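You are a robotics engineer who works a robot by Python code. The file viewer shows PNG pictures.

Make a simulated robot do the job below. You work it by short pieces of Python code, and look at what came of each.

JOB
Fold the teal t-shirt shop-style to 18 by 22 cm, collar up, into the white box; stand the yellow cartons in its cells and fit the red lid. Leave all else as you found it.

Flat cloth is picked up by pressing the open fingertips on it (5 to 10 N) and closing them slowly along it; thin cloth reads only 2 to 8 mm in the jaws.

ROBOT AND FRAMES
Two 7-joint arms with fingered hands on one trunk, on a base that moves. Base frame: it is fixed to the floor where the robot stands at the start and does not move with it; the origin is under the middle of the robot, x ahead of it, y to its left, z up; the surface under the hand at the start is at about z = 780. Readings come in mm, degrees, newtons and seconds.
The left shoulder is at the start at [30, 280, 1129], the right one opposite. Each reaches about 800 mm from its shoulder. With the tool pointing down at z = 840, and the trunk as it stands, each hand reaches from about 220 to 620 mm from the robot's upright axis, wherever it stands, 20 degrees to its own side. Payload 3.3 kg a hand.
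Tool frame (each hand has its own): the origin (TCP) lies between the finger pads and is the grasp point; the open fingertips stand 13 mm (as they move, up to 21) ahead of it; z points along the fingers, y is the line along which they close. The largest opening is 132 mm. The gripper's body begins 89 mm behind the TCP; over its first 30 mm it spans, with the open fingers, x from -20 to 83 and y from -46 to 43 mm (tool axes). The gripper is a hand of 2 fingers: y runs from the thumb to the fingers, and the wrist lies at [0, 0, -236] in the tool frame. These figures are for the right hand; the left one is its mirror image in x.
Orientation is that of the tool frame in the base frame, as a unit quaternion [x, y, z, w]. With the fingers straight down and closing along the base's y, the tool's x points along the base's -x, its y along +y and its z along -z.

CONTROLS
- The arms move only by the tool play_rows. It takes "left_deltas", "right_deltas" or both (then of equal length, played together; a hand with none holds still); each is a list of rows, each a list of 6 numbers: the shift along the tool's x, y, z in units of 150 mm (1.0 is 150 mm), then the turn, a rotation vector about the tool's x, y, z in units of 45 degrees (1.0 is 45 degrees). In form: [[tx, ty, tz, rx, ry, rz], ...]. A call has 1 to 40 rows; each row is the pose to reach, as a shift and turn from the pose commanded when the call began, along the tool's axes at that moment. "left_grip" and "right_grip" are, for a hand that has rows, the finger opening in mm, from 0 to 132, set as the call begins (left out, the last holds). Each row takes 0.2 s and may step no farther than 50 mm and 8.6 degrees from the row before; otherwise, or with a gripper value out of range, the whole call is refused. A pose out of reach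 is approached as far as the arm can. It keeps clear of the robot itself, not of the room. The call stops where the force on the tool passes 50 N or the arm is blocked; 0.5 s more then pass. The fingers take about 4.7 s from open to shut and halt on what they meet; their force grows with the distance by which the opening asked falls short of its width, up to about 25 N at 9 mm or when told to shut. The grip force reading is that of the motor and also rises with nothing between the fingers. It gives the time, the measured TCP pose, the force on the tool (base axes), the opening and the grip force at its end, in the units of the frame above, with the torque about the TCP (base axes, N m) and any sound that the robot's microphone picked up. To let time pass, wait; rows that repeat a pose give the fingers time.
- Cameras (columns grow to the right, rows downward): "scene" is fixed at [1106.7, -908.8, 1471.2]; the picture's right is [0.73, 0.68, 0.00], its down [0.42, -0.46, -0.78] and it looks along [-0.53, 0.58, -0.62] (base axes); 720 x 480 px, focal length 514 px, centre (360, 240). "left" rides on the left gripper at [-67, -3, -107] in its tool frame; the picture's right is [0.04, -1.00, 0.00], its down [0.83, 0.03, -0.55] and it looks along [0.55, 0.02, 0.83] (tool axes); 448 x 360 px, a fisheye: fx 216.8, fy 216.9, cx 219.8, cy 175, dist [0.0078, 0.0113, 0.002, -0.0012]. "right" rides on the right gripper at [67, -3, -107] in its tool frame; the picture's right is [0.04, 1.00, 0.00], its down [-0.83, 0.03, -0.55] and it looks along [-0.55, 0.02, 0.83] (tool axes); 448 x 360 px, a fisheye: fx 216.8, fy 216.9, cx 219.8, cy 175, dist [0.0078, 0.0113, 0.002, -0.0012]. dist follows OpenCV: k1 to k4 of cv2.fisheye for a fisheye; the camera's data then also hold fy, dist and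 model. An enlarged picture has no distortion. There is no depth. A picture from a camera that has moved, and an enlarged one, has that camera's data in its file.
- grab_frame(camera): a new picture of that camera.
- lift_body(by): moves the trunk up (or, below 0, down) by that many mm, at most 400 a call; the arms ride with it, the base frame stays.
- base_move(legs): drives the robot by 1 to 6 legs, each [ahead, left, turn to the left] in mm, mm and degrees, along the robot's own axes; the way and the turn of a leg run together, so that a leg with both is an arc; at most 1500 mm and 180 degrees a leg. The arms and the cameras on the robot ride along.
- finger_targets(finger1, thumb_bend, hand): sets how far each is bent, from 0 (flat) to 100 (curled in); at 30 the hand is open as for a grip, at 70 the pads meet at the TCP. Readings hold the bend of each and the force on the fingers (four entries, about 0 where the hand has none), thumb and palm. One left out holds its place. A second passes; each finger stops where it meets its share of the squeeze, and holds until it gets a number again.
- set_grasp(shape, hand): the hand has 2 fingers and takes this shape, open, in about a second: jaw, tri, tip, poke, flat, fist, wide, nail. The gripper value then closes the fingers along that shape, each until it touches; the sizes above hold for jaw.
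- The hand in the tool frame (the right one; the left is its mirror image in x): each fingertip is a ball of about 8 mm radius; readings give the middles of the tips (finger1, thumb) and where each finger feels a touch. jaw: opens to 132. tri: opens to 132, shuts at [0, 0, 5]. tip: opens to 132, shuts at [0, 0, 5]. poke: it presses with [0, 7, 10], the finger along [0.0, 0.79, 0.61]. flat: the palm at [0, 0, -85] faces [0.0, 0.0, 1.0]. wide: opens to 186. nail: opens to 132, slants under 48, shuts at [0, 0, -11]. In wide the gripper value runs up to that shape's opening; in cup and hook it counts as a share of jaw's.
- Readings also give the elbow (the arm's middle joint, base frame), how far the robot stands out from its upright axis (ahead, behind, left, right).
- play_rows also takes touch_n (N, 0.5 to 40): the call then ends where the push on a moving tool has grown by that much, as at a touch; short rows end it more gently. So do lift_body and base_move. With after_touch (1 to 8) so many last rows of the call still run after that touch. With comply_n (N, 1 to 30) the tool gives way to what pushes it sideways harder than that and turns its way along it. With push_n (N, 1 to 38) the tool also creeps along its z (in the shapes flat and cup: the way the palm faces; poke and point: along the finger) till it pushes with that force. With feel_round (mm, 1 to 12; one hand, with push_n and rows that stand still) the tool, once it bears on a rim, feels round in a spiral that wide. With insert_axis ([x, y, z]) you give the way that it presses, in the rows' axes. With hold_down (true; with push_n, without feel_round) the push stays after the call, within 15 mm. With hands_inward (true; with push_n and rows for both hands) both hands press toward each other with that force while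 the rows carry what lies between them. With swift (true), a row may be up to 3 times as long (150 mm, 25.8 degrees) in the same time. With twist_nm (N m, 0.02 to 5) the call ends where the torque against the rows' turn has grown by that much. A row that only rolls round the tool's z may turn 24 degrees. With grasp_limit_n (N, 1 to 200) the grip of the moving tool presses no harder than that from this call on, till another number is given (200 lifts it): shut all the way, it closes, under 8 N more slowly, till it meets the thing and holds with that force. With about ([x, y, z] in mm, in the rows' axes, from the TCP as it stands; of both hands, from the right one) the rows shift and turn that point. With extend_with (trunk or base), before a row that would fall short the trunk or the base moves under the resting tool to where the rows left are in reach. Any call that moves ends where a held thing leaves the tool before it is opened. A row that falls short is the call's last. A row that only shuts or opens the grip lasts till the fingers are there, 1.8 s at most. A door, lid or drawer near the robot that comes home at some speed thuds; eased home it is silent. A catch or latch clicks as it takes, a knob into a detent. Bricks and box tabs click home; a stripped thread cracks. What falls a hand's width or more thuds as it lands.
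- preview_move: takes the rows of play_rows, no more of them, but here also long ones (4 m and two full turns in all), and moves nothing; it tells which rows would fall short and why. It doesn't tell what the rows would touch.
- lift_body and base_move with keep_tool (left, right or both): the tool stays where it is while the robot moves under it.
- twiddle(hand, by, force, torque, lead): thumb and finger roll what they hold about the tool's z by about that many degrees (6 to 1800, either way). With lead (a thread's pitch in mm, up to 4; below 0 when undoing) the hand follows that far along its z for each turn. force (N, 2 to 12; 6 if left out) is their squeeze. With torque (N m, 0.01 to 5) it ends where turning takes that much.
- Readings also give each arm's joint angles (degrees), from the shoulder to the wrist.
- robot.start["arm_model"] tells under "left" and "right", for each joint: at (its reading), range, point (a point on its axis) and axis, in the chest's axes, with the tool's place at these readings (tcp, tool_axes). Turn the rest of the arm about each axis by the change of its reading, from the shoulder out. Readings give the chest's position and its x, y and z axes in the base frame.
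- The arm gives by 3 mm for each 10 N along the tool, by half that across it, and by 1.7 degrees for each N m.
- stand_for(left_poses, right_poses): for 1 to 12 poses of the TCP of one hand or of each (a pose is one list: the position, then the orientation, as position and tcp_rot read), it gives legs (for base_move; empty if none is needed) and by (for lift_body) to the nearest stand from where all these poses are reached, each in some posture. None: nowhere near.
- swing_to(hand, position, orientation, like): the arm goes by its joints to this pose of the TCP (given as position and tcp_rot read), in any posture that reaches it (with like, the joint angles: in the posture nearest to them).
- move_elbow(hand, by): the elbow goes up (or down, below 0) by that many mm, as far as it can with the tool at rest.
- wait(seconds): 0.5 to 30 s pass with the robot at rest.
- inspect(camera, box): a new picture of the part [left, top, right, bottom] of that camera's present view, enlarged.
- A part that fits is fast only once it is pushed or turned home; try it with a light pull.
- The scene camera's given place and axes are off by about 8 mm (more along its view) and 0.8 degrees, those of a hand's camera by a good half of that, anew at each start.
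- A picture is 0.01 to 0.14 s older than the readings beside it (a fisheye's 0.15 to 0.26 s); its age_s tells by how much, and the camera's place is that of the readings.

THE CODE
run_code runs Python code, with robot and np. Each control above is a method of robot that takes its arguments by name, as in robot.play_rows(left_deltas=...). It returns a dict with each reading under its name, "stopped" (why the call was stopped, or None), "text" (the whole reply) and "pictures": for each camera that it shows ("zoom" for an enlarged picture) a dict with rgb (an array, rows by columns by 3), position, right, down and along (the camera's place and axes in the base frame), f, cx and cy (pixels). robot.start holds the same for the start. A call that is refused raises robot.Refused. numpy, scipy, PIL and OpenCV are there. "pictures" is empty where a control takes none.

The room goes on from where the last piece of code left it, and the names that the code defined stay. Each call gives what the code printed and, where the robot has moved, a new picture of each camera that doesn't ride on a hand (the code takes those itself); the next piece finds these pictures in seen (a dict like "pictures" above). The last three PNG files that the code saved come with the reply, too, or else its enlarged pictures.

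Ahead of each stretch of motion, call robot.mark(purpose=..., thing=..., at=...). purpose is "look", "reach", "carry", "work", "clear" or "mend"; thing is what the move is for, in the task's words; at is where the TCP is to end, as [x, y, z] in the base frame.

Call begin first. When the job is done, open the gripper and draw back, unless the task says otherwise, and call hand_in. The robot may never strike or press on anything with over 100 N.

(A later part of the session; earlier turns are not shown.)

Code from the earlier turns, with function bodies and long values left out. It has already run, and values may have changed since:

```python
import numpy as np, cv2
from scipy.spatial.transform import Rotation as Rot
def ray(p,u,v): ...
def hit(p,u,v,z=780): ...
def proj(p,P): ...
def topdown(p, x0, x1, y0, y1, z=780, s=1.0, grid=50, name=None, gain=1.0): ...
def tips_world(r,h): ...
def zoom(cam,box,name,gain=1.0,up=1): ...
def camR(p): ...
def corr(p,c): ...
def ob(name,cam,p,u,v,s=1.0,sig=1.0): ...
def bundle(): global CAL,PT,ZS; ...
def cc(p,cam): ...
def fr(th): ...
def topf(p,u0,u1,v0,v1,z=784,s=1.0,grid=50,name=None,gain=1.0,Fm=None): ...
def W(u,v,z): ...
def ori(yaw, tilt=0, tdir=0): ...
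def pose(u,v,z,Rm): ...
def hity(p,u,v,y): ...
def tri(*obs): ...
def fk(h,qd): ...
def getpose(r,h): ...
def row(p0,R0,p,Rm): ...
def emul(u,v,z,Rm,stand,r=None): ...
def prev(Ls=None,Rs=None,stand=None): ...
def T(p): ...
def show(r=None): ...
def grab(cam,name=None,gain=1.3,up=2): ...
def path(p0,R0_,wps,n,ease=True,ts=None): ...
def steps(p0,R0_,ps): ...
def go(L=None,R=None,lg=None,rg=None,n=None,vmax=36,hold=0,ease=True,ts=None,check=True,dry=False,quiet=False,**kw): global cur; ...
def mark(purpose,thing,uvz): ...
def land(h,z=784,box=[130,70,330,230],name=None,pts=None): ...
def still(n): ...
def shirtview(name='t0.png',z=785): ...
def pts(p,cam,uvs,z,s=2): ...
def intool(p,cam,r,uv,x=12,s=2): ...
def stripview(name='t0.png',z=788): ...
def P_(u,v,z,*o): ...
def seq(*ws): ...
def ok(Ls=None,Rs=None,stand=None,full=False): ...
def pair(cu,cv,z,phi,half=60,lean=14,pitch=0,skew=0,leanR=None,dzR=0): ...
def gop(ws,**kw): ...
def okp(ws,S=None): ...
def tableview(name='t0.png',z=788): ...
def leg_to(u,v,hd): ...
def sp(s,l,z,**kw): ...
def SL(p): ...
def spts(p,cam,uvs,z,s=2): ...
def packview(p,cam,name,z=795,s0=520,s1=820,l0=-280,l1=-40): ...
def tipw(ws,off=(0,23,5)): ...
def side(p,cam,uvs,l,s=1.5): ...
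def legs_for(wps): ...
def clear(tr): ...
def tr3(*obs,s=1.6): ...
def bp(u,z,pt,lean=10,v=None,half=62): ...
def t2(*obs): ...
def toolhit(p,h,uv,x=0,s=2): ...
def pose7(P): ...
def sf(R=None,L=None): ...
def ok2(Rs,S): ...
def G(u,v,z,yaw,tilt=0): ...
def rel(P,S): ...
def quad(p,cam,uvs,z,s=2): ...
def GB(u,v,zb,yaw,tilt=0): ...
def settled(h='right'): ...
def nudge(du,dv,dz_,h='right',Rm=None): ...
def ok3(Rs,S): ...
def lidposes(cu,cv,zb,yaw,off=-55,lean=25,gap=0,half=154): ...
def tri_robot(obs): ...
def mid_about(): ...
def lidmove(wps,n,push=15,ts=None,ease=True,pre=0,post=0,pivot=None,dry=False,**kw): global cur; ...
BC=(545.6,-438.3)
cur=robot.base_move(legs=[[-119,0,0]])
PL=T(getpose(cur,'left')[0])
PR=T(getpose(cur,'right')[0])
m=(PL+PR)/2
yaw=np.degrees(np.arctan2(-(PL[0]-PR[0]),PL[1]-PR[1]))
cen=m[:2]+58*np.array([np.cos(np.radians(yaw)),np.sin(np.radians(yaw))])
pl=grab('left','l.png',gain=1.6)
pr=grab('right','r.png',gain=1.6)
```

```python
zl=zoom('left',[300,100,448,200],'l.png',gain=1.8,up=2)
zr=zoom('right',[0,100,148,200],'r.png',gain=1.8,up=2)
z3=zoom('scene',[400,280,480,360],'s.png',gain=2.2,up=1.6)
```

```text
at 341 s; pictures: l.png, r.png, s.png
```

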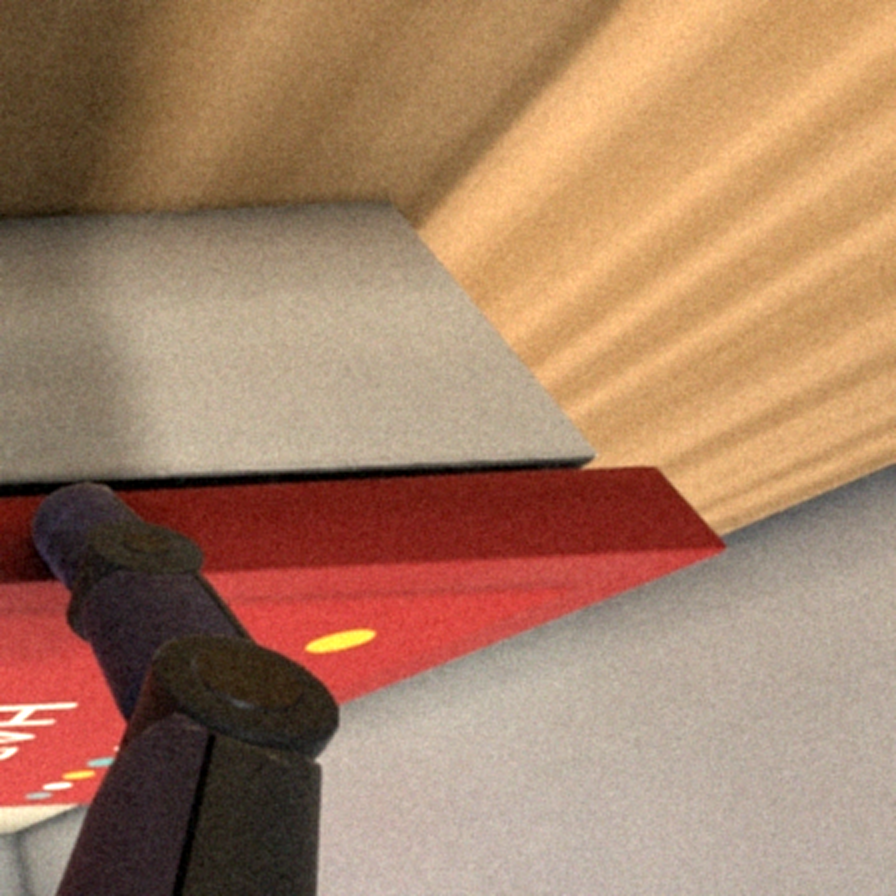

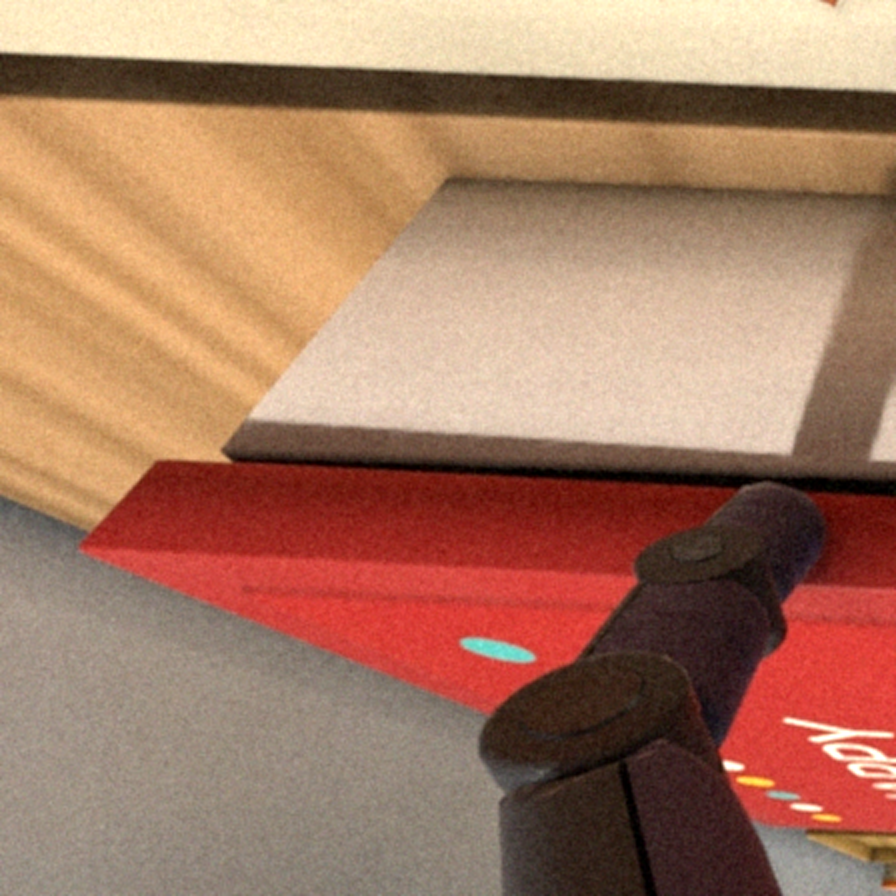

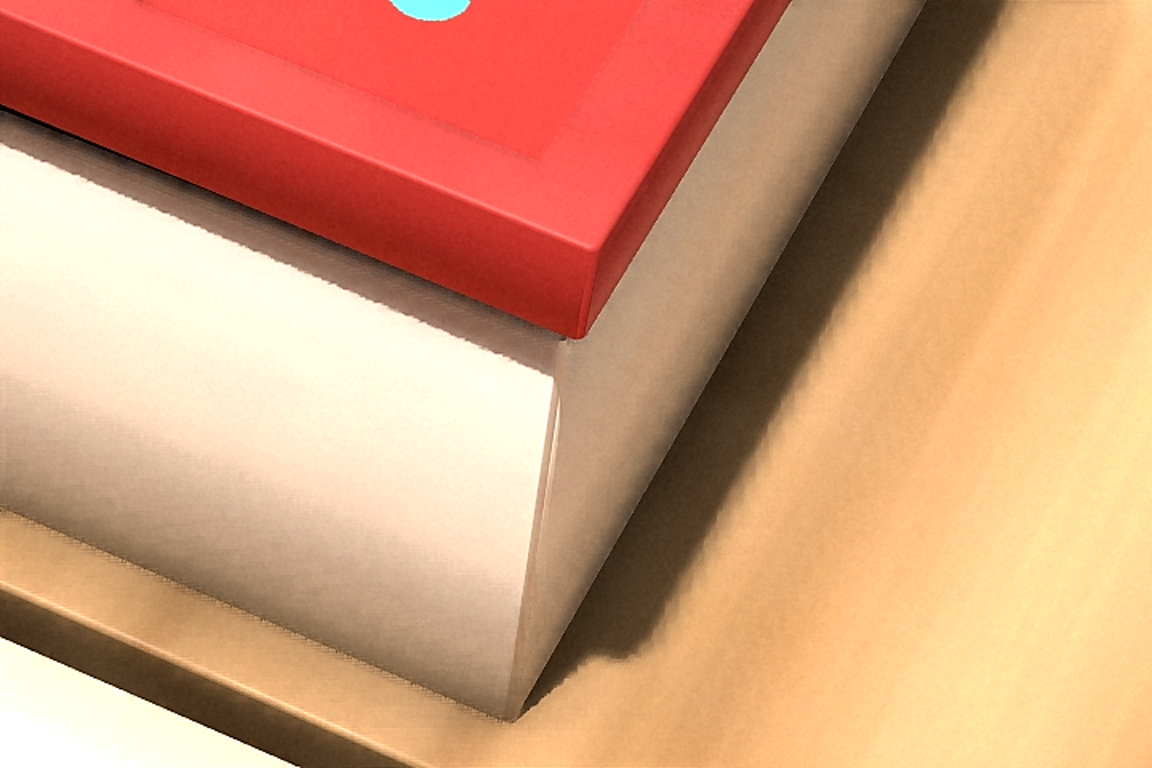

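```python
from scipy.optimize import least_squares
zw=zoom('scene',[280,150,520,370],None)
def fitlid(obs,edges,x0=None,verbose=True):
    cams=sorted({o[1] for o in obs})
    def corner(x,obj,nm):
        su=1 if nm[0]=='F' else -1; sv=1 if nm[1]=='L' else -1
        if obj=='lid':
            p=np.array([su*x[6]/2,sv*x[7]/2,x[8] if nm[2]=='t' else 0]); return x[:3]+Rot.from_rotvec(x[3:6],degrees=True).apply(p)
        p=np.array([su*x[12]/2,sv*x[13]/2,96.3 if nm[2]=='t' else 0]); return np.array([x[9],x[10],781])+Rot.from_euler('z',x[11],degrees=True).apply(p)
    X0=np.r_[BC[0],BC[1],889,0,0,0,281,307.5,21,BC[0],BC[1],0,270,296.5,np.zeros(6*len(cams))]
    def camq(x,p,c):
        q=dict(cc(p,c)); i=14+6*cams.index(c); Q=Rot.from_rotvec(x[i:i+3],degrees=True).as_matrix()
        for k in ('right','down','along'): q[k]=Q@np.array(q[k])
        q['position']=np.array(q['position'])+x[i+3:i+6]; return q
    def res(x):
        r=[]
        for p,c,s,obj,nm,uv in obs:
            q=camq(x,p,c); d=ray(q,(uv[0]+.5)/s-.5,(uv[1]+.5)/s-.5); v=W(*corner(x,obj,nm))-q['position']; r+=list((v-d*(v@d))/0.5)
        for p,c,s,obj,n1,n2,uv in edges:
            q=camq(x,p,c); d=ray(q,(uv[0]+.5)/s-.5,(uv[1]+.5)/s-.5); a=W(*corner(x,obj,n1)); b=W(*corner(x,obj,n2)); n=np.cross(b-a,d); n/=np.linalg.norm(n); r.append((a-q['position'])@n/0.5)
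        r+=list((x[6:9]-X0[6:9])/[1.5,1.5,0.7])+list((x[9:14]-X0[9:14])/[1,1,0.5,1,1])
        for i in range(len(cams)): r+=list(x[14+6*i:17+6*i]/0.5)+list(x[17+6*i:20+6*i]/2.0)
        return np.array(r)
    s=least_squares(res,X0); x=s.x; sd=np.sqrt(np.diag(np.linalg.inv(s.jac.T@s.jac)))
    print('lid',x[:9].round(2),'\nbox',x[9:14].round(2),'\noffset lid-box',(x[:2]-x[9:11]).round(2),'yaw',(x[5]-x[11]).round(2),'sd',sd[:6].round(2),'rms',np.sqrt(np.mean(s.fun**2)).round(2))
    for nm in ('NLb','FLb','FRb','NRb'): print(nm,corner(x,'lid',nm).round(1),corner(x,'box',nm[:2]+'t').round(1))
    return x
obs=[(z3,'scene',1.6,'lid','FRt',(599,252)),(z3,'scene',1.6,'lid','FRb',(581,341)),(z3,'scene',1.6,'box','FRb',(512,723)),(z3,'scene',1.6,'box','FRt',(565,340)),
(zw,'scene',1.6,'lid','NLt',(490,67)),(zw,'scene',1.6,'lid','FLt',(934,203)),(zw,'scene',1.6,'box','NRb',(231,520)),(zw,'scene',1.6,'box','FLb',(887,383)),
(zl,'left',2,'lid','FLb',(657,466)),(zl,'left',2,'lid','FLt',(726,547)),(zl,'left',2,'box','FLt',(596,457)),(zl,'left',2,'box','FLb',(391,203)),
(pl,'left',2,'box','NLt',(242,303)),(pl,'left',2,'box','NLb',(290,152)),
(zr,'right',2,'lid','FRb',(156,461)),(zr,'right',2,'lid','FRt',(77,547)),(zr,'right',2,'box','FRt',(222,451)),(zr,'right',2,'box','FRb',(446,179)),
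(pr,'right',2,'box','NRt',(637,305)),(pr,'right',2,'box','NRb',(590,143))]
edges=[(pl,'left',2,'lid','NLb','FLb',(285,314)),(pl,'left',2,'lid','NLt','FLt',(260,367)),(pl,'left',2,'lid','NLt','NRt',(330,468)),
(pr,'right',2,'lid','NRb','FRb',(605,316)),(pr,'right',2,'lid','NRt','FRt',(625,370)),(pr,'right',2,'lid','NLt','NRt',(570,456)),
(zw,'scene',1.6,'lid','NRb','FRb',(300,411)),(zw,'scene',1.6,'lid','NLt','NRt',(350,193))]
xf=fitlid(obs,edges)
```

```text
lid [ 544.8 -438.2  886.6    0.1    0.9    0.5  280.3  306.9   20.6] 
box [ 546.1 -438.5    0.2  271.2  294.2] 
offset lid-box [-1.2  0.3] yaw 0.19 sd [0.9 0.8 0.4 0.1 0.1 0.2] rms 1.09
NLb [ 403.5 -285.8  889. ] [ 409.9 -292.   877.3]
FLb [ 683.8 -283.6  884.7] [ 681.  -290.8  877.3]
FRb [ 686.2 -590.5  884.2] [ 682.3 -585.   877.3]
NRb [ 405.9 -592.7  888.5] [ 411.2 -586.2  877.3]
at 341 s; pictures: 978_zoom.png
```

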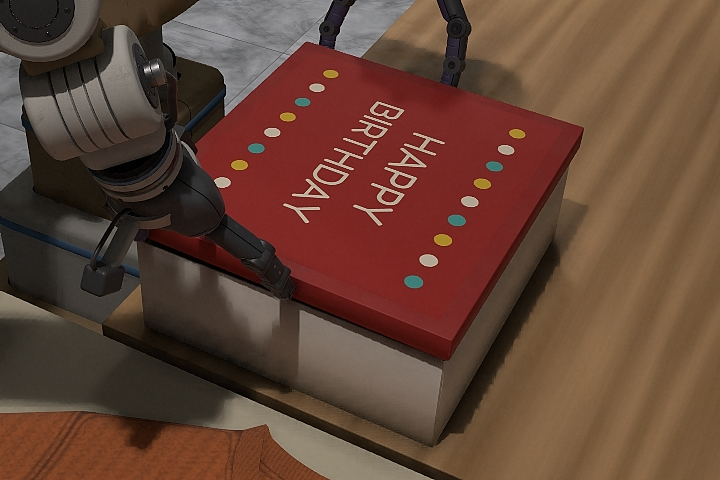

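```python
lidmove([(1.2,-0.3,-6,-0.1,-0.9,-0.2)],n=3,post=2,pivot=(544.8,-438.2,887))
zl=zoom('left',[300,100,448,200],'l.png',gain=1.8,up=2)
zr=zoom('right',[0,100,148,200],'r.png',gain=1.8,up=2)
zw=zoom('scene',[280,150,520,370],'s.png',gain=1.9,up=1.6)
```

```text
t 342.5 stopped None
left uvz [ 490.4 -276.5  898. ] z [0.01, -0.46, -0.89] y [-1.0, 0.01, -0.01] F [ 0.4 14.8  0.2] w 122.5 gf 3.9 tips [[0.0, 69.6, 5.2], [0.0, -71.7, 4.0]] ff [7.6, 0.0, 0.1, 0.0, 7.2, 0.1] q [105.1, 9.8, -95.8, 103.5, -55.8, 8.1, 6.3]
right uvz [ 487.9 -599.8  898.3] z [0.02, 0.46, -0.89] y [-1.0, 0.01, -0.02] F [ -0.8 -13.9   0.6] w 123.8 gf 6.3 tips [[0.0, 70.2, 5.1], [-0.8, -70.3, 5.0]] ff [8.2, 0.0, 0.0, 0.0, 6.6, 0.0] q [125.6, 75.3, -118.2, 109.1, -72.8, 30.4, -50.5]
base [ 144.3 -244.4] 1.32 chest [ 155.6 -245.3 1127.5]
   left joints allow a turn about the tool's z of [190.0, -170.0]
   right joints allow a turn about the tool's z of [220.0, -120.0]
   stops so far 1
[]
[array([ 420.9, -278.3,  892.4]), array([ 562.1, -278.9,  895.5])]
[array([ 417.8, -596.9,  892.7]), array([ 558.2, -597.4,  895.3])]
at 343 s; pictures: scene, l.png, r.png, s.png
```

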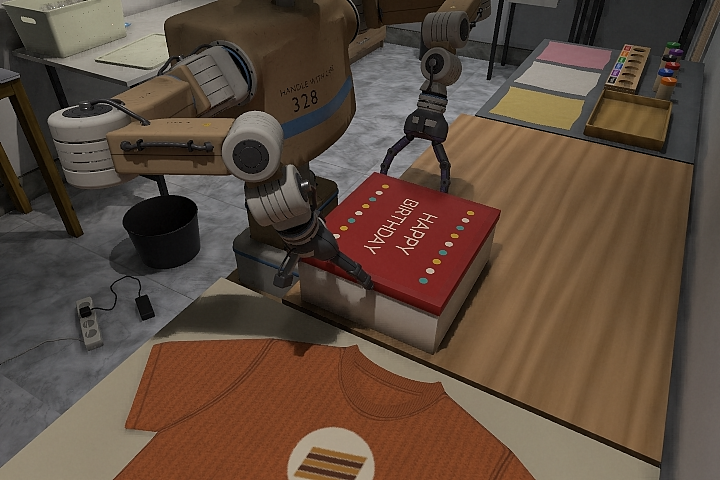

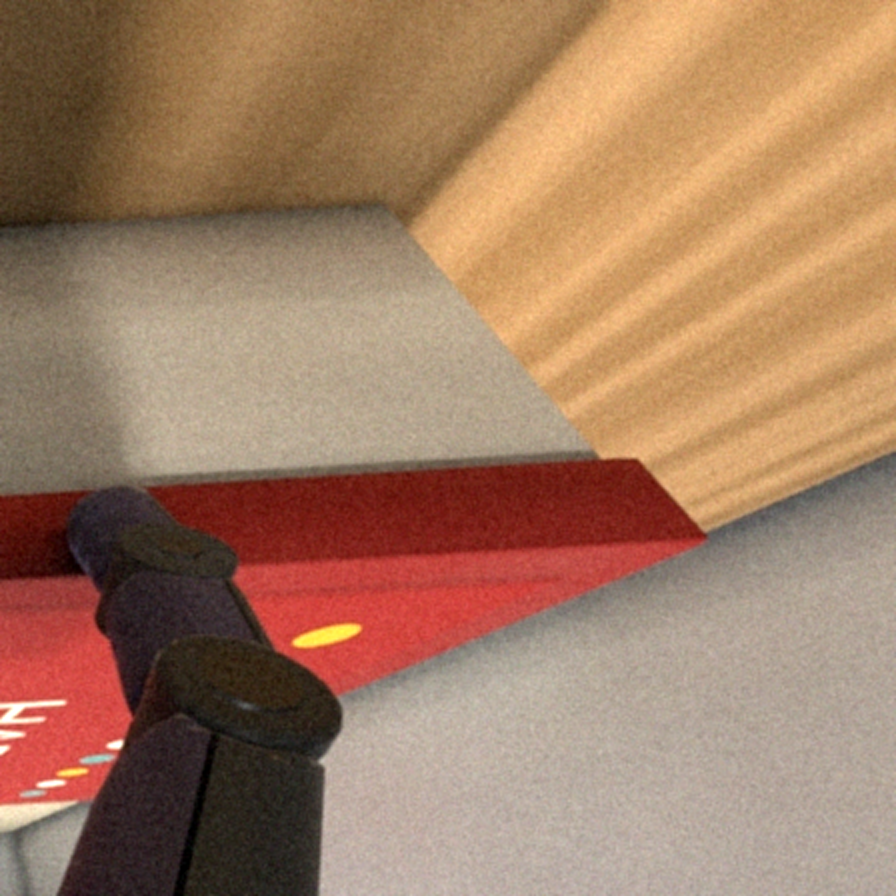

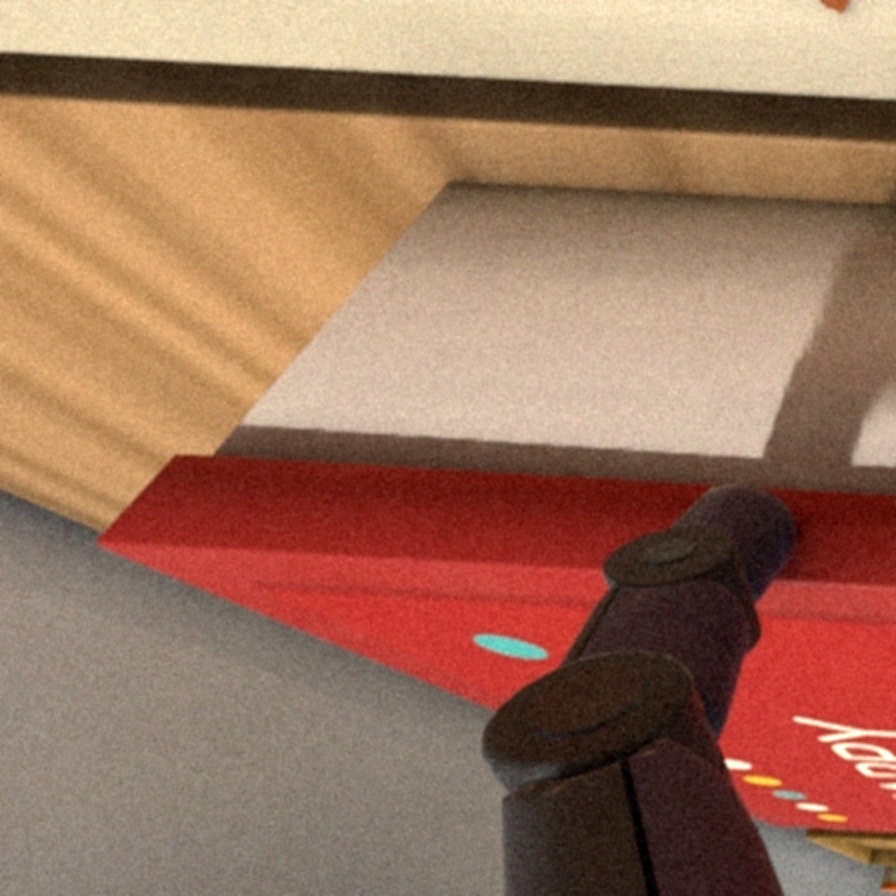

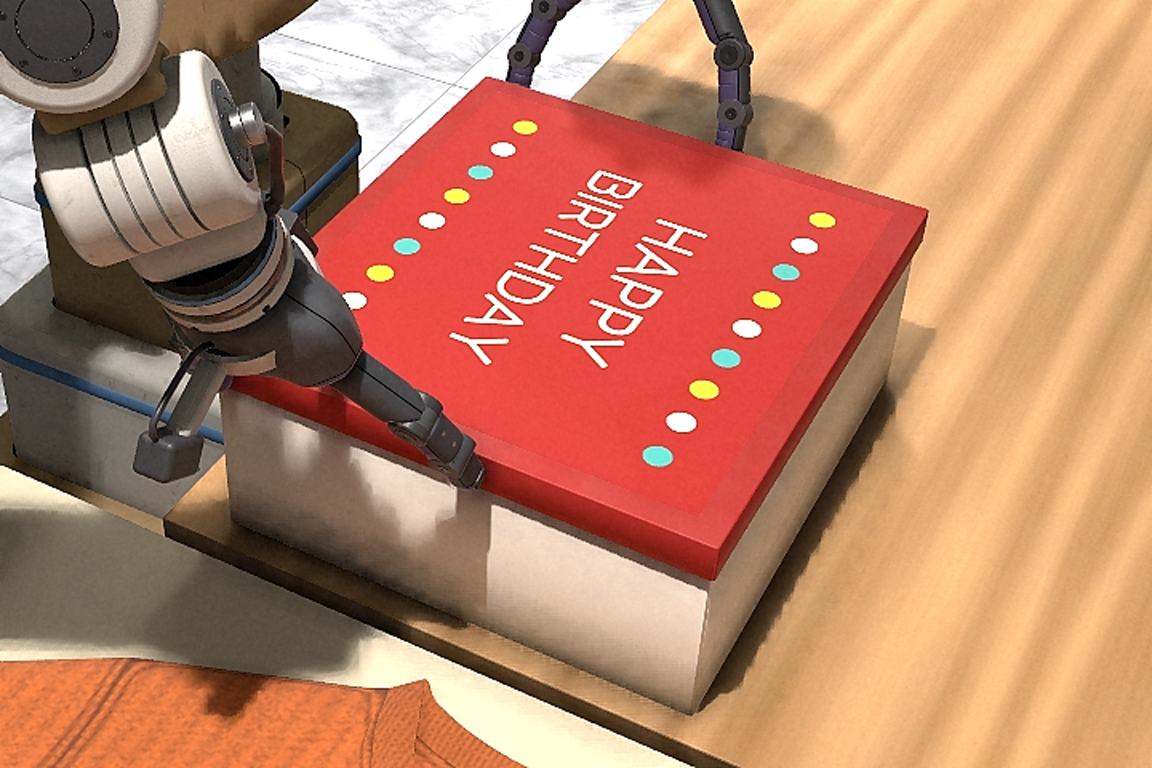

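```python
pl=grab('left','l.png',gain=1.6); pr=grab('right','r.png',gain=1.6)
z3=zoom('scene',[400,280,480,360],'s.png',gain=2.2,up=1.6)
print([l for l in cur['text'].split('\n') if 'force' in l or 'touch' in l])
```

```text
['left_contact_force: [-3.2, 14.5, 0.2]', 'left_mean force: [-3.24, 13.59, 0.07]', 'left_finger_force: 3.9', 'left_finger forces: [7.6, 0.0, 0.1, 0.0, 7.2, 0.1]', 'left_touch: [[4.8, 74.7, 11.7], [4.9, -78.3, 11.6]]', 'right_contact_force: [2.6, -13.7, 0.6]', 'right_mean force: [2.53, -12.84, 0.02]', 'right_finger_force: 6.3', 'right_finger forces: [8.2, 0.0, 0.0, 0.0, 6.6, 0.0]', 'right_touch: [[-4.8, 75.9, 12.3], [-4.7, -76.6, 10.5]]']
at 343 s; pictures: l.png, r.png, s.png
```

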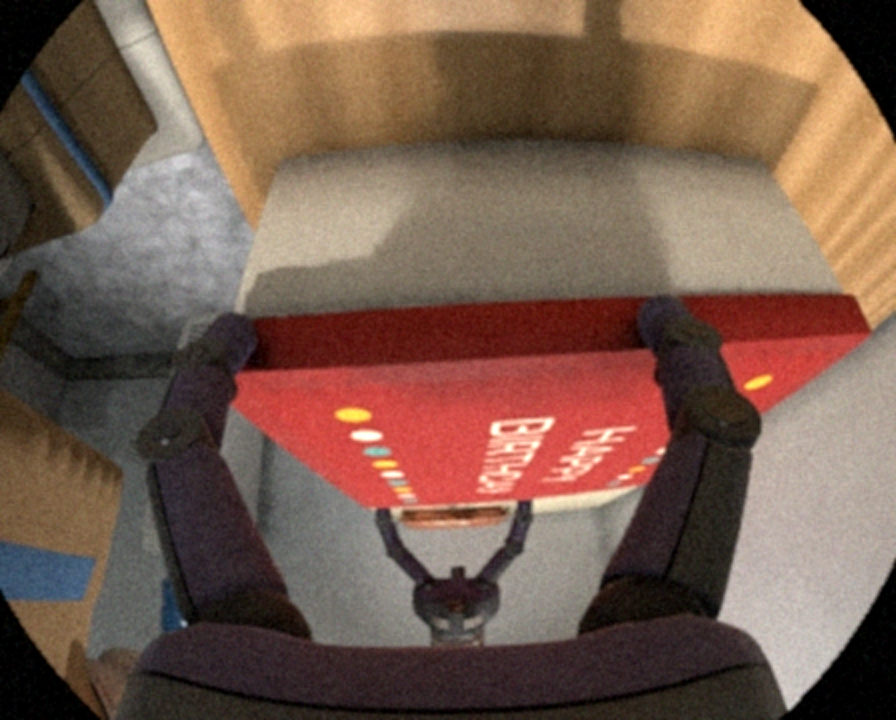

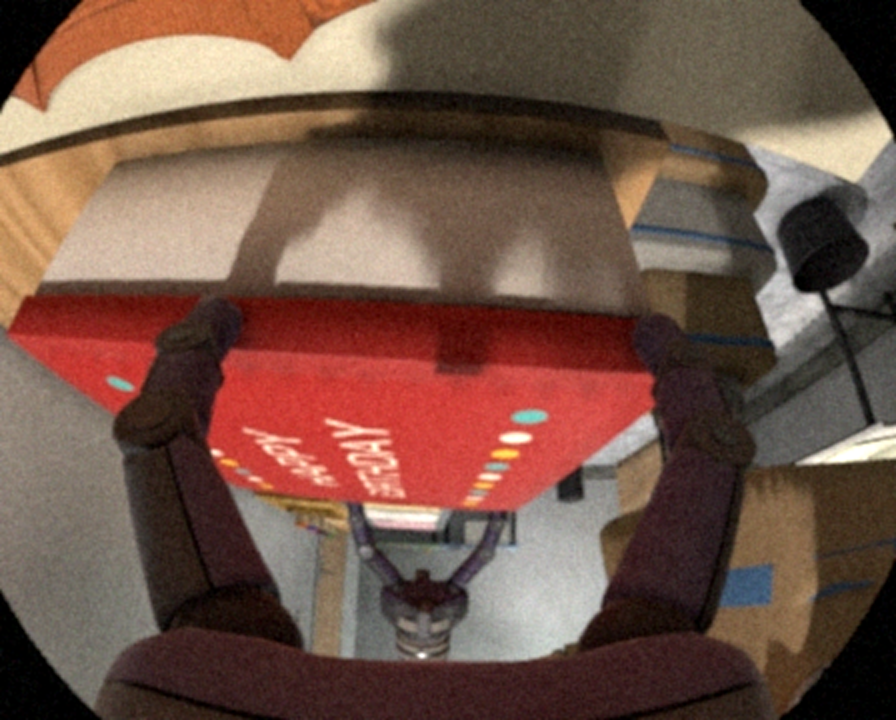

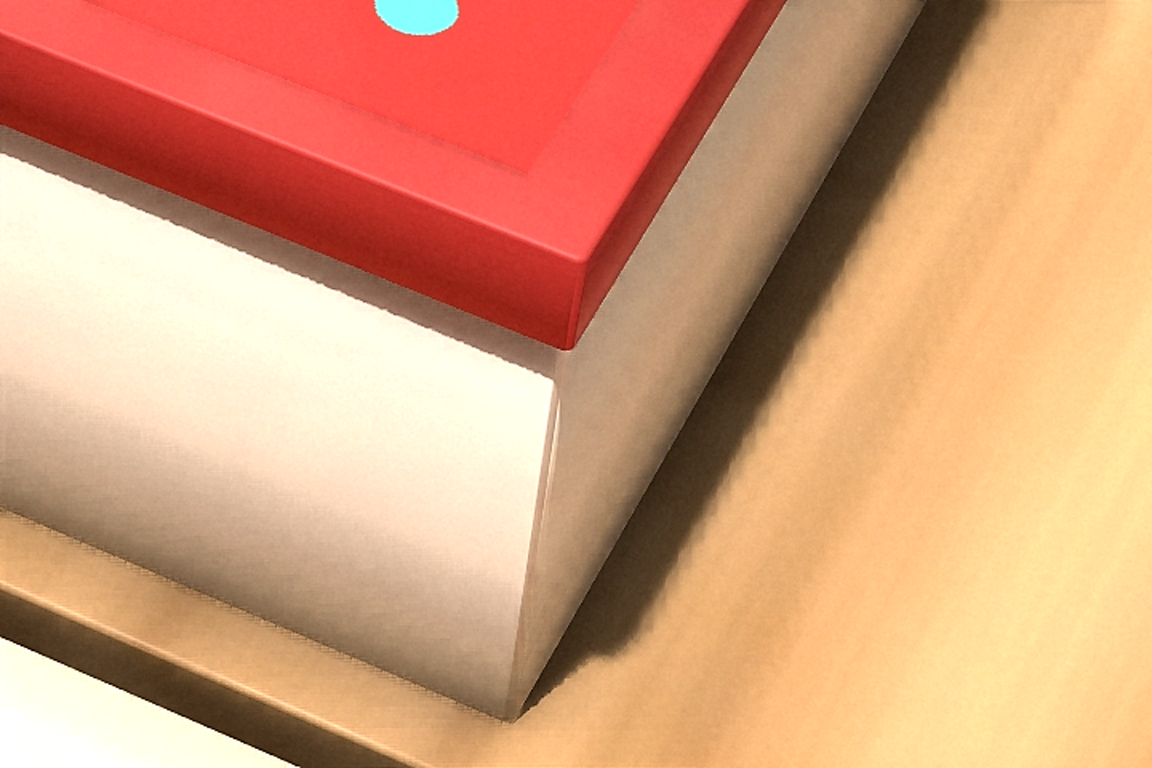

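```python
obs=[(z3,'scene',1.6,'lid','FRt',(586,265)),(z3,'scene',1.6,'lid','FRb',(568,352)),(z3,'scene',1.6,'box','FRb',(512,723)),
(zw,'scene',1.6,'lid','NLt',(486,76)),(zw,'scene',1.6,'lid','FLt',(928,209)),(zw,'scene',1.6,'box','NRb',(231,520)),(zw,'scene',1.6,'box','FLb',(887,383)),
(zl,'left',2,'lid','FLb',(638,458)),(zl,'left',2,'lid','FLt',(708,538)),(zl,'left',2,'box','FLb',(388,206)),
(pl,'left',2,'box','NLb',(281,161)),
(zr,'right',2,'lid','FRb',(175,455)),(zr,'right',2,'lid','FRt',(97,542)),(zr,'right',2,'box','FRb',(448,182)),
(pr,'right',2,'box','NRb',(599,151))]
edges=[(pl,'left',2,'lid','NLb','FLb',(285,315)),(pl,'left',2,'lid','NLt','FLt',(260,369)),(pl,'left',2,'lid','NLt','NRt',(320,468)),
(pr,'right',2,'lid','NRb','FRb',(605,316)),(pr,'right',2,'lid','NRt','FRt',(625,372)),(pr,'right',2,'lid','NLt','NRt',(575,456)),
(zl,'left',2,'box','FLb','FLt',(598,457)),(zr,'right',2,'box','FRb','FRt',(215,454)),(z3,'scene',1.6,'box','FRb','FRt',(563,356)),
(zw,'scene',1.6,'lid','NRb','FRb',(300,418)),(zw,'scene',1.6,'lid','NLt','NRt',(350,199))]
xf=fitlid(obs,edges)
```

```text
lid [ 543.1 -438.   882.2   -0.1    0.6    0.4  280.3  305.9   20.8] 
box [ 546.1 -438.2    0.2  272.   294.6] 
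offset lid-box [-3.   0.2] yaw 0.22 sd [0.9 0.9 0.5 0.1 0.1 0.2] rms 1.01
NLb [ 401.9 -286.1  883.2] [ 409.6 -291.4  877.3]
FLb [ 682.1 -284.   880.5] [ 681.6 -290.5  877.3]
FRb [ 684.4 -589.9  881.1] [ 682.6 -585.1  877.3]
NRb [ 404.1 -592.   883.9] [ 410.6 -586.   877.3]
at 343 s; pictures: none, as the robot has not moved
```

```python
lidmove([(2.8,-0.2,-0.8,0,-0.4,-0.2),(2.8,-0.2,-11,0,-0.5,-0.2)],n=6,push=11,ts=[0,0.42,1],pivot=(543.1,-438,883))
zl=zoom('left',[300,100,448,200],'l.png',gain=1.8,up=2)
zr=zoom('right',[0,100,148,200],'r.png',gain=1.8,up=2)
zw=zoom('scene',[280,150,520,370],'s.png',gain=1.9,up=1.6)
```

```text
t 344.2 stopped None
left uvz [ 494.1 -275.3  886.5] z [0.01, -0.47, -0.89] y [-1.0, 0.01, -0.02] F [-0.  10.7  0.4] w 115.9 gf 0.6 tips [[0.3, 64.2, 6.0], [0.0, -65.8, 5.3]] ff [5.5, 0.0, 0.1, 0.0, 5.2, 0.0] q [103.7, 10.0, -96.9, 102.8, -54.8, 7.0, 4.3]
right uvz [ 489.6 -600.4  887.4] z [0.02, 0.46, -0.89] y [-1.0, 0.01, -0.02] F [-0.6 -9.9  0.3] w 115.3 gf 0.7 tips [[0.7, 64.6, 6.3], [-0.2, -66.7, 4.1]] ff [6.2, 0.0, 0.0, 0.1, 4.7, 0.1] q [123.8, 75.6, -118.5, 109.2, -71.0, 28.8, -50.7]
base [ 144.3 -244.4] 1.32 chest [ 155.9 -245.1 1127.4]
   left joints allow a turn about the tool's z of [190.0, -170.0]
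   right joints allow a turn about the tool's z of [220.0, -120.0]
   stops so far 1
[]
[array([ 429.9, -277.5,  880.2]), array([ 559.9, -278.8,  883. ])]
[array([ 425.2, -597.3,  880.1]), array([ 556.4, -599.1,  885.3])]
at 344 s; pictures: scene, l.png, r.png, s.png
```

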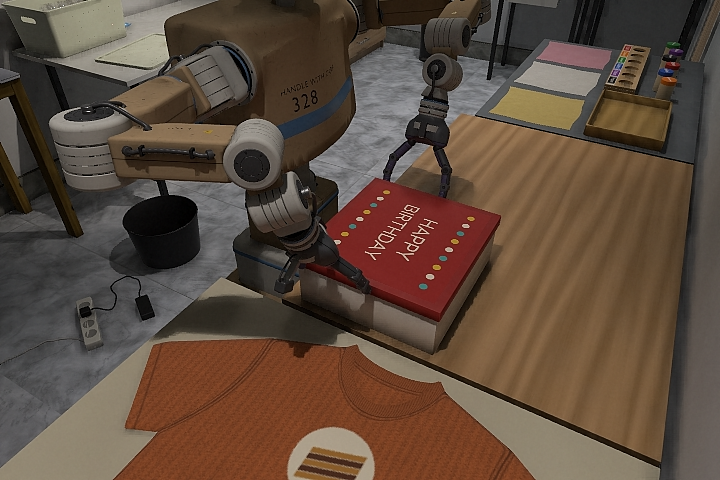

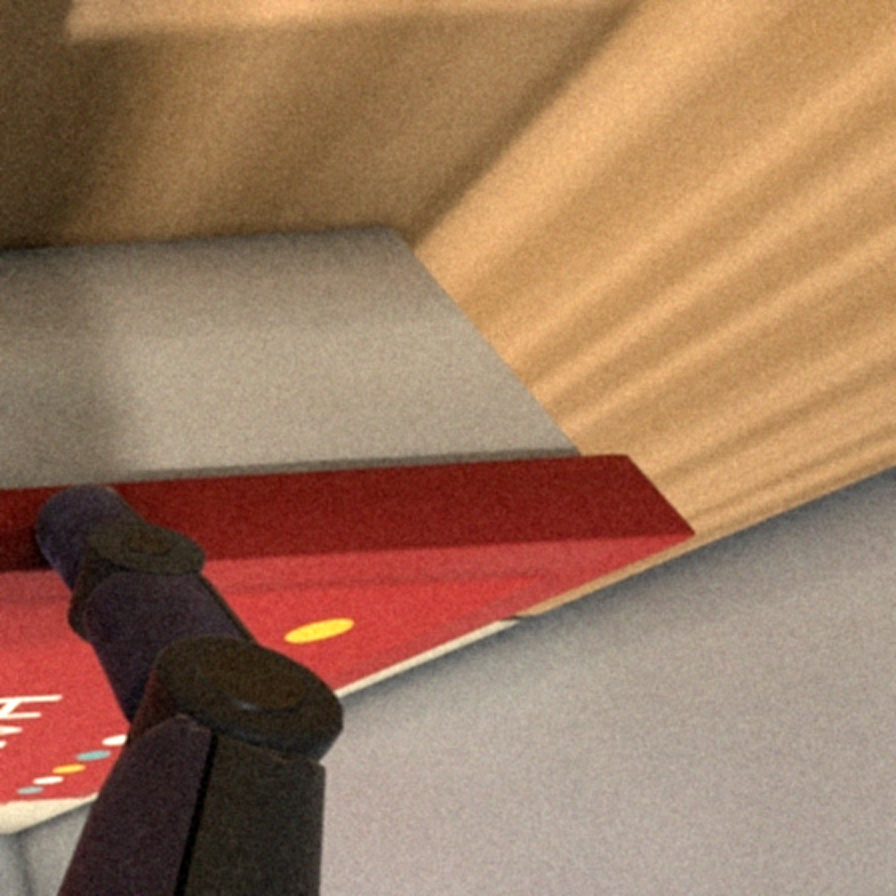

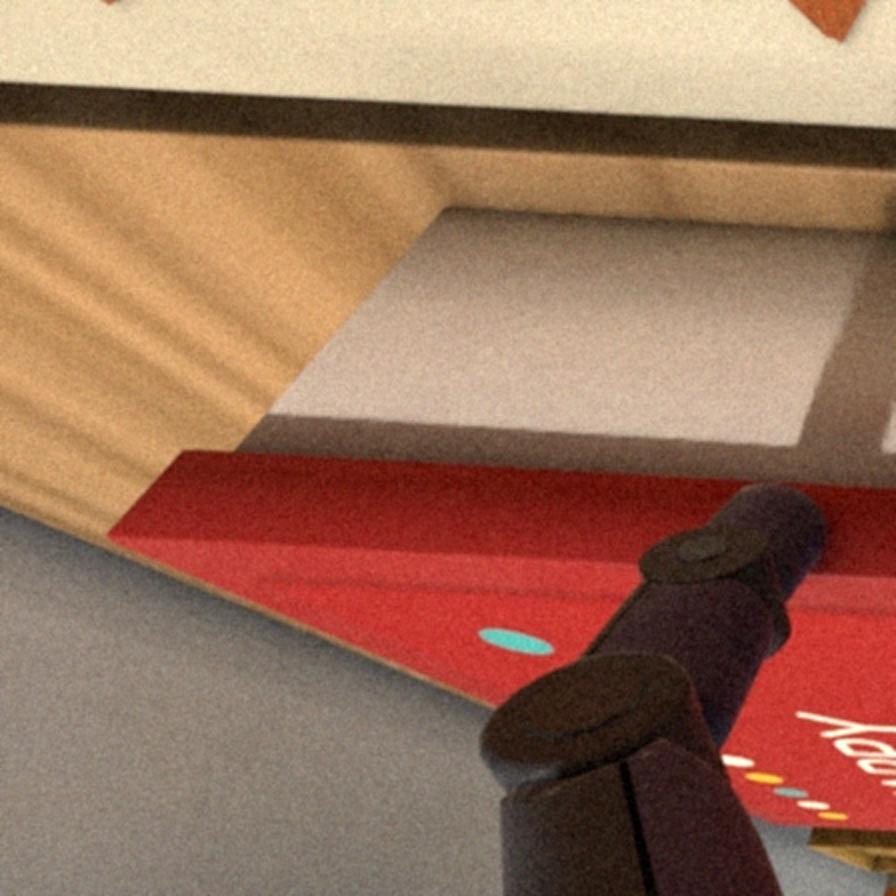

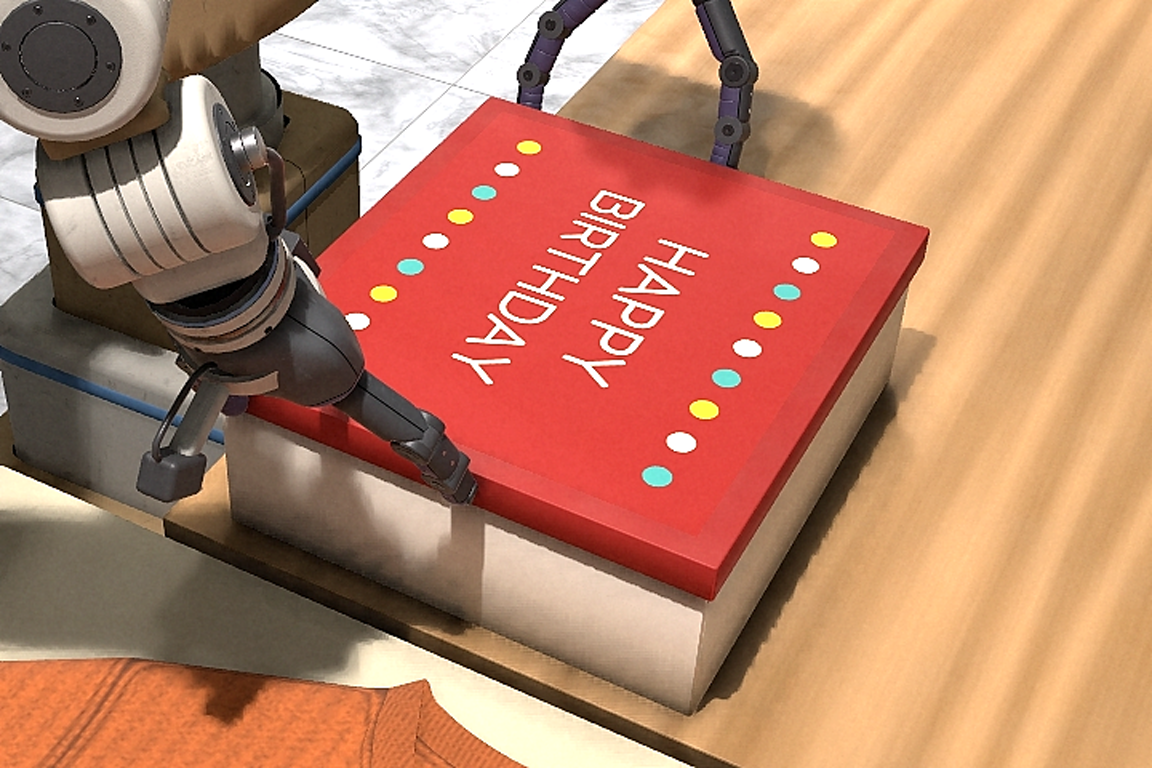

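```python
lidmove([(0,0,-12)],n=5,push=11,post=1)
print([l for l in cur['text'].split('\n') if 'mean force' in l or 'click' in l])
zl=zoom('left',[300,100,448,200],'l.png',gain=1.8,up=2)
zr=zoom('right',[0,100,148,200],'r.png',gain=1.8,up=2)
zw=zoom('scene',[280,150,520,370],'s.png',gain=1.9,up=1.6)
```

```text
t 345.7 stopped None
left uvz [ 494.6 -275.4  875.6] z [0.01, -0.47, -0.88] y [-1.0, 0.02, -0.02] F [-0.2 13.   5. ] w 119.4 gf 0.4 tips [[0.3, 67.7, 6.2], [0.3, -68.5, 5.2]] ff [6.7, 0.0, 0.0, 0.0, 6.2, 0.1] q [102.2, 9.9, -97.7, 102.5, -54.0, 5.6, 3.2]
right uvz [ 489.5 -601.7  877. ] z [0.03, 0.46, -0.89] y [-1.0, 0.02, -0.02] F [ -0.6 -11.8   4.4] w 117.4 gf 0.8 tips [[0.5, 66.7, 5.1], [-0.4, -67.4, 5.4]] ff [6.5, 0.0, 0.0, 0.1, 6.1, 0.0] q [122.0, 75.9, -118.9, 108.8, -69.3, 27.8, -51.2]
base [ 144.3 -244.4] 1.32 chest [ 155.3 -245.1 1127.5]
   left joints allow a turn about the tool's z of [190.0, -180.0]
   right joints allow a turn about the tool's z of [220.0, -120.0]
   stops so far 1
[]
[array([ 427. , -277.5,  868.9]), array([ 563.1, -279.1,  872.5])]
[array([ 423. , -598.5,  870.6]), array([ 557. , -600.1,  874. ])]
[]
at 346 s; pictures: scene, l.png, r.png, s.png
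```

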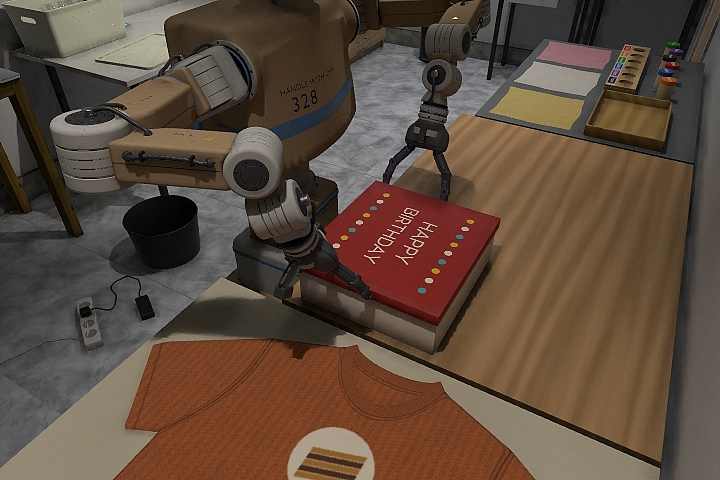

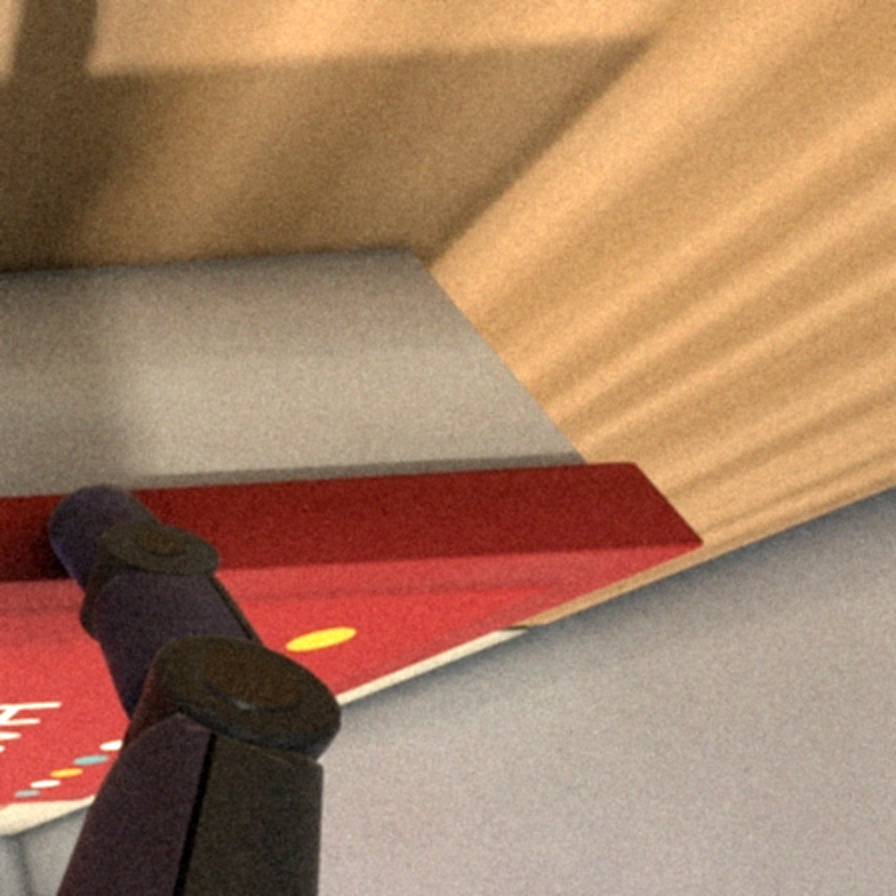

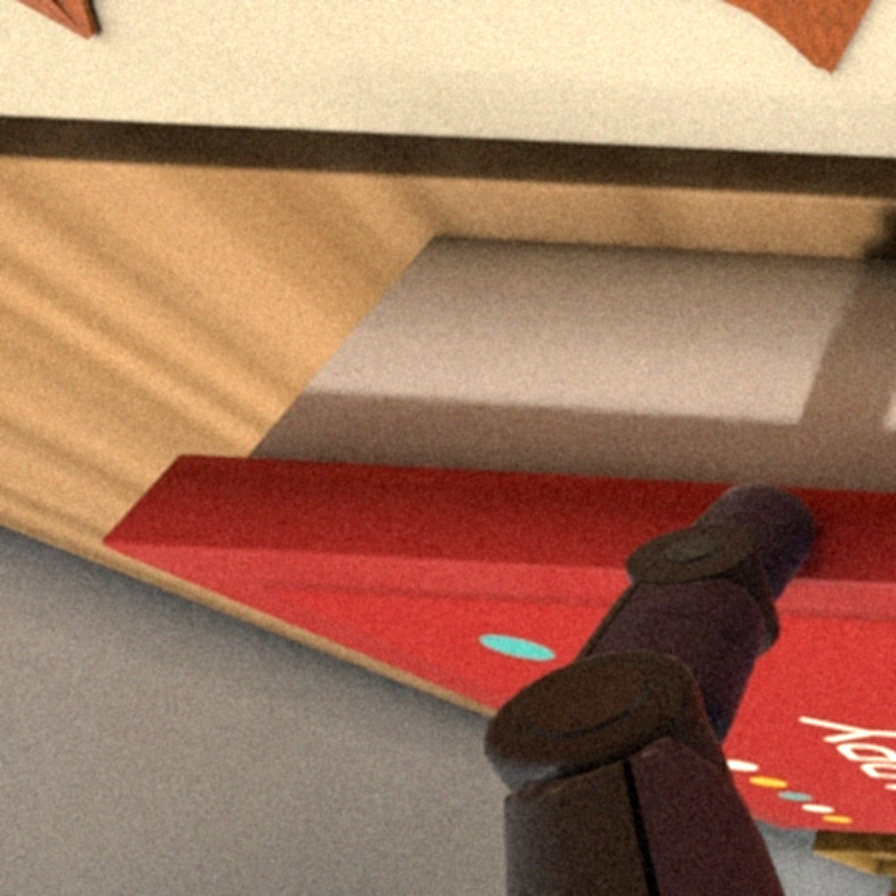

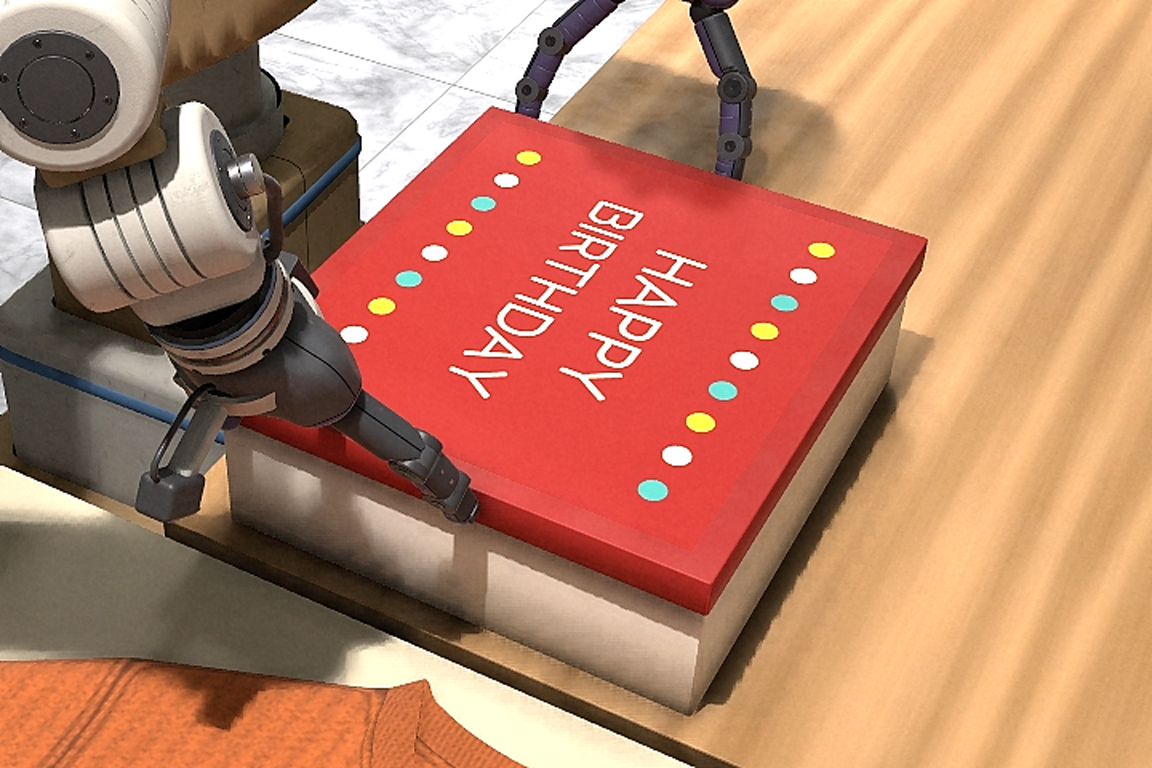

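```python
obs=[(zw,'scene',1.6,'lid','FRt',(712,584)),(zw,'scene',1.6,'lid','FRb',(706,616)),(zw,'scene',1.6,'box','FRb',(694,714)),
(zw,'scene',1.6,'lid','NLt',(490,107)),(zw,'scene',1.6,'lid','FLt',(927,240)),(zw,'scene',1.6,'box','NRb',(231,520)),(zw,'scene',1.6,'box','FLb',(888,383)),
(zl,'left',2,'lid','FLb',(634,462)),(zl,'left',2,'lid','FLt',(704,545)),(zl,'left',2,'box','FLb',(411,249)),
(zr,'right',2,'lid','FRb',(179,455)),(zr,'right',2,'lid','FRt',(102,540)),(zr,'right',2,'box','FRb',(435,236))]
edges=[(zl,'left',2,'lid','NLb','FLb',(5,497)),(zl,'left',2,'lid','NLt','FLt',(5,582)),(zr,'right',2,'lid','NRb','FRb',(890,492)),(zr,'right',2,'lid','NRt','FRt',(890,581)),
(zl,'left',2,'box','FLb','FLt',(584,462)),(zr,'right',2,'box','FRb','FRt',(249,457)),
(zw,'scene',1.6,'lid','NRb','FRb',(300,449)),(zw,'scene',1.6,'lid','NLt','NRt',(350,238))]
xf=fitlid(obs,edges)
```

```text
lid [ 543.9 -439.   861.5   -0.1    0.1   -0.3  280.9  307.6   20.8] 
box [ 546.  -438.2   -0.   271.5  294.3] 
offset lid-box [-2.1 -0.8] yaw -0.25 sd [1.1 0.9 0.6 0.2 0.2 0.2] rms 0.76
NLb [ 404.2 -284.5  861.6] [ 410.3 -291.   877.3]
FLb [ 685.  -285.8  861.1] [ 681.8 -291.1  877.3]
FRb [ 683.6 -593.4  861.4] [ 681.7 -585.4  877.3]
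NRb [ 402.7 -592.1  861.9] [ 410.2 -585.3  877.3]
at 346 s; pictures: none, as the robot has not moved
```

```python
mark('work','red lid',(546,-438,895))
LC2=(545,-438.7)
w1=lidposes(LC2[0]+5,LC2[1],874,-0.3,-58,28,9)
w2=lidposes(*LC2,903,0,-32,24,4)
w3=lidposes(*LC2,903,0,-6,19,-24)
w4=lidposes(*LC2,893.5,0,0,18,-30)
gop([w1,w2,w3,w4],n=10,ts=[0,0.2,0.52,0.82,1])
for h in ('left','right'): print([T(t).round(1) for t in tips_world(cur,h)])
zw0=zoom('scene',[280,150,520,370],'s.png',gain=1.9,up=1.6)
z30=zoom('scene',[400,280,480,360],'s2.png',gain=2.2,up=1.6)
```

```text
rows 10
t 346.9 stopped stopped in row 4 (left hand): the held thing left the tool; the commanded pose is now the measured one
left uvz [ 496.  -270.1  888. ] z [0.0, -0.46, -0.89] y [-1.0, 0.0, -0.0] F [-0.1 -0.1 -0.1] w 119.7 gf 0.1 tips [[-0.8, 68.2, 4.7], [0.3, -68.5, 5.2]] ff [0.0, 0.2, 0.0, 0.0, 0.0, 0.0] q [103.6, 10.8, -96.5, 102.3, -55.4, 8.3, 4.3]
right uvz [ 496.7 -607.4  886.1] z [-0.0, 0.46, -0.89] y [-1.0, 0.0, 0.0] F [-0.3  0.9 -0.2] w 119.4 gf 0.1 tips [[0.6, 67.9, 5.4], [-0.4, -67.4, 5.4]] ff [0.0, 0.1, 0.0, 0.0, 0.1, 0.0] q [122.5, 73.0, -118.7, 104.1, -71.9, 31.0, -54.0]
base [ 144.3 -244.4] 1.32 chest [ 155.7 -245.3 1127.4]
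   left joints allow a turn about the tool's z of [190.0, -170.0]
   right joints allow a turn about the tool's z of [230.0, -120.0]
   stops so far 1
   stopped in row 4 (left hand) the held thing left the tool; the commanded pose is now the measured one
[array([ 427.8, -271.5,  883.4]), array([ 564.5, -272.9,  883.6])]
[array([ 428.8, -605.4,  881.2]), array([ 564.1, -604.6,  881.4])]
at 347 s; pictures: scene, s.png, s2.png
```

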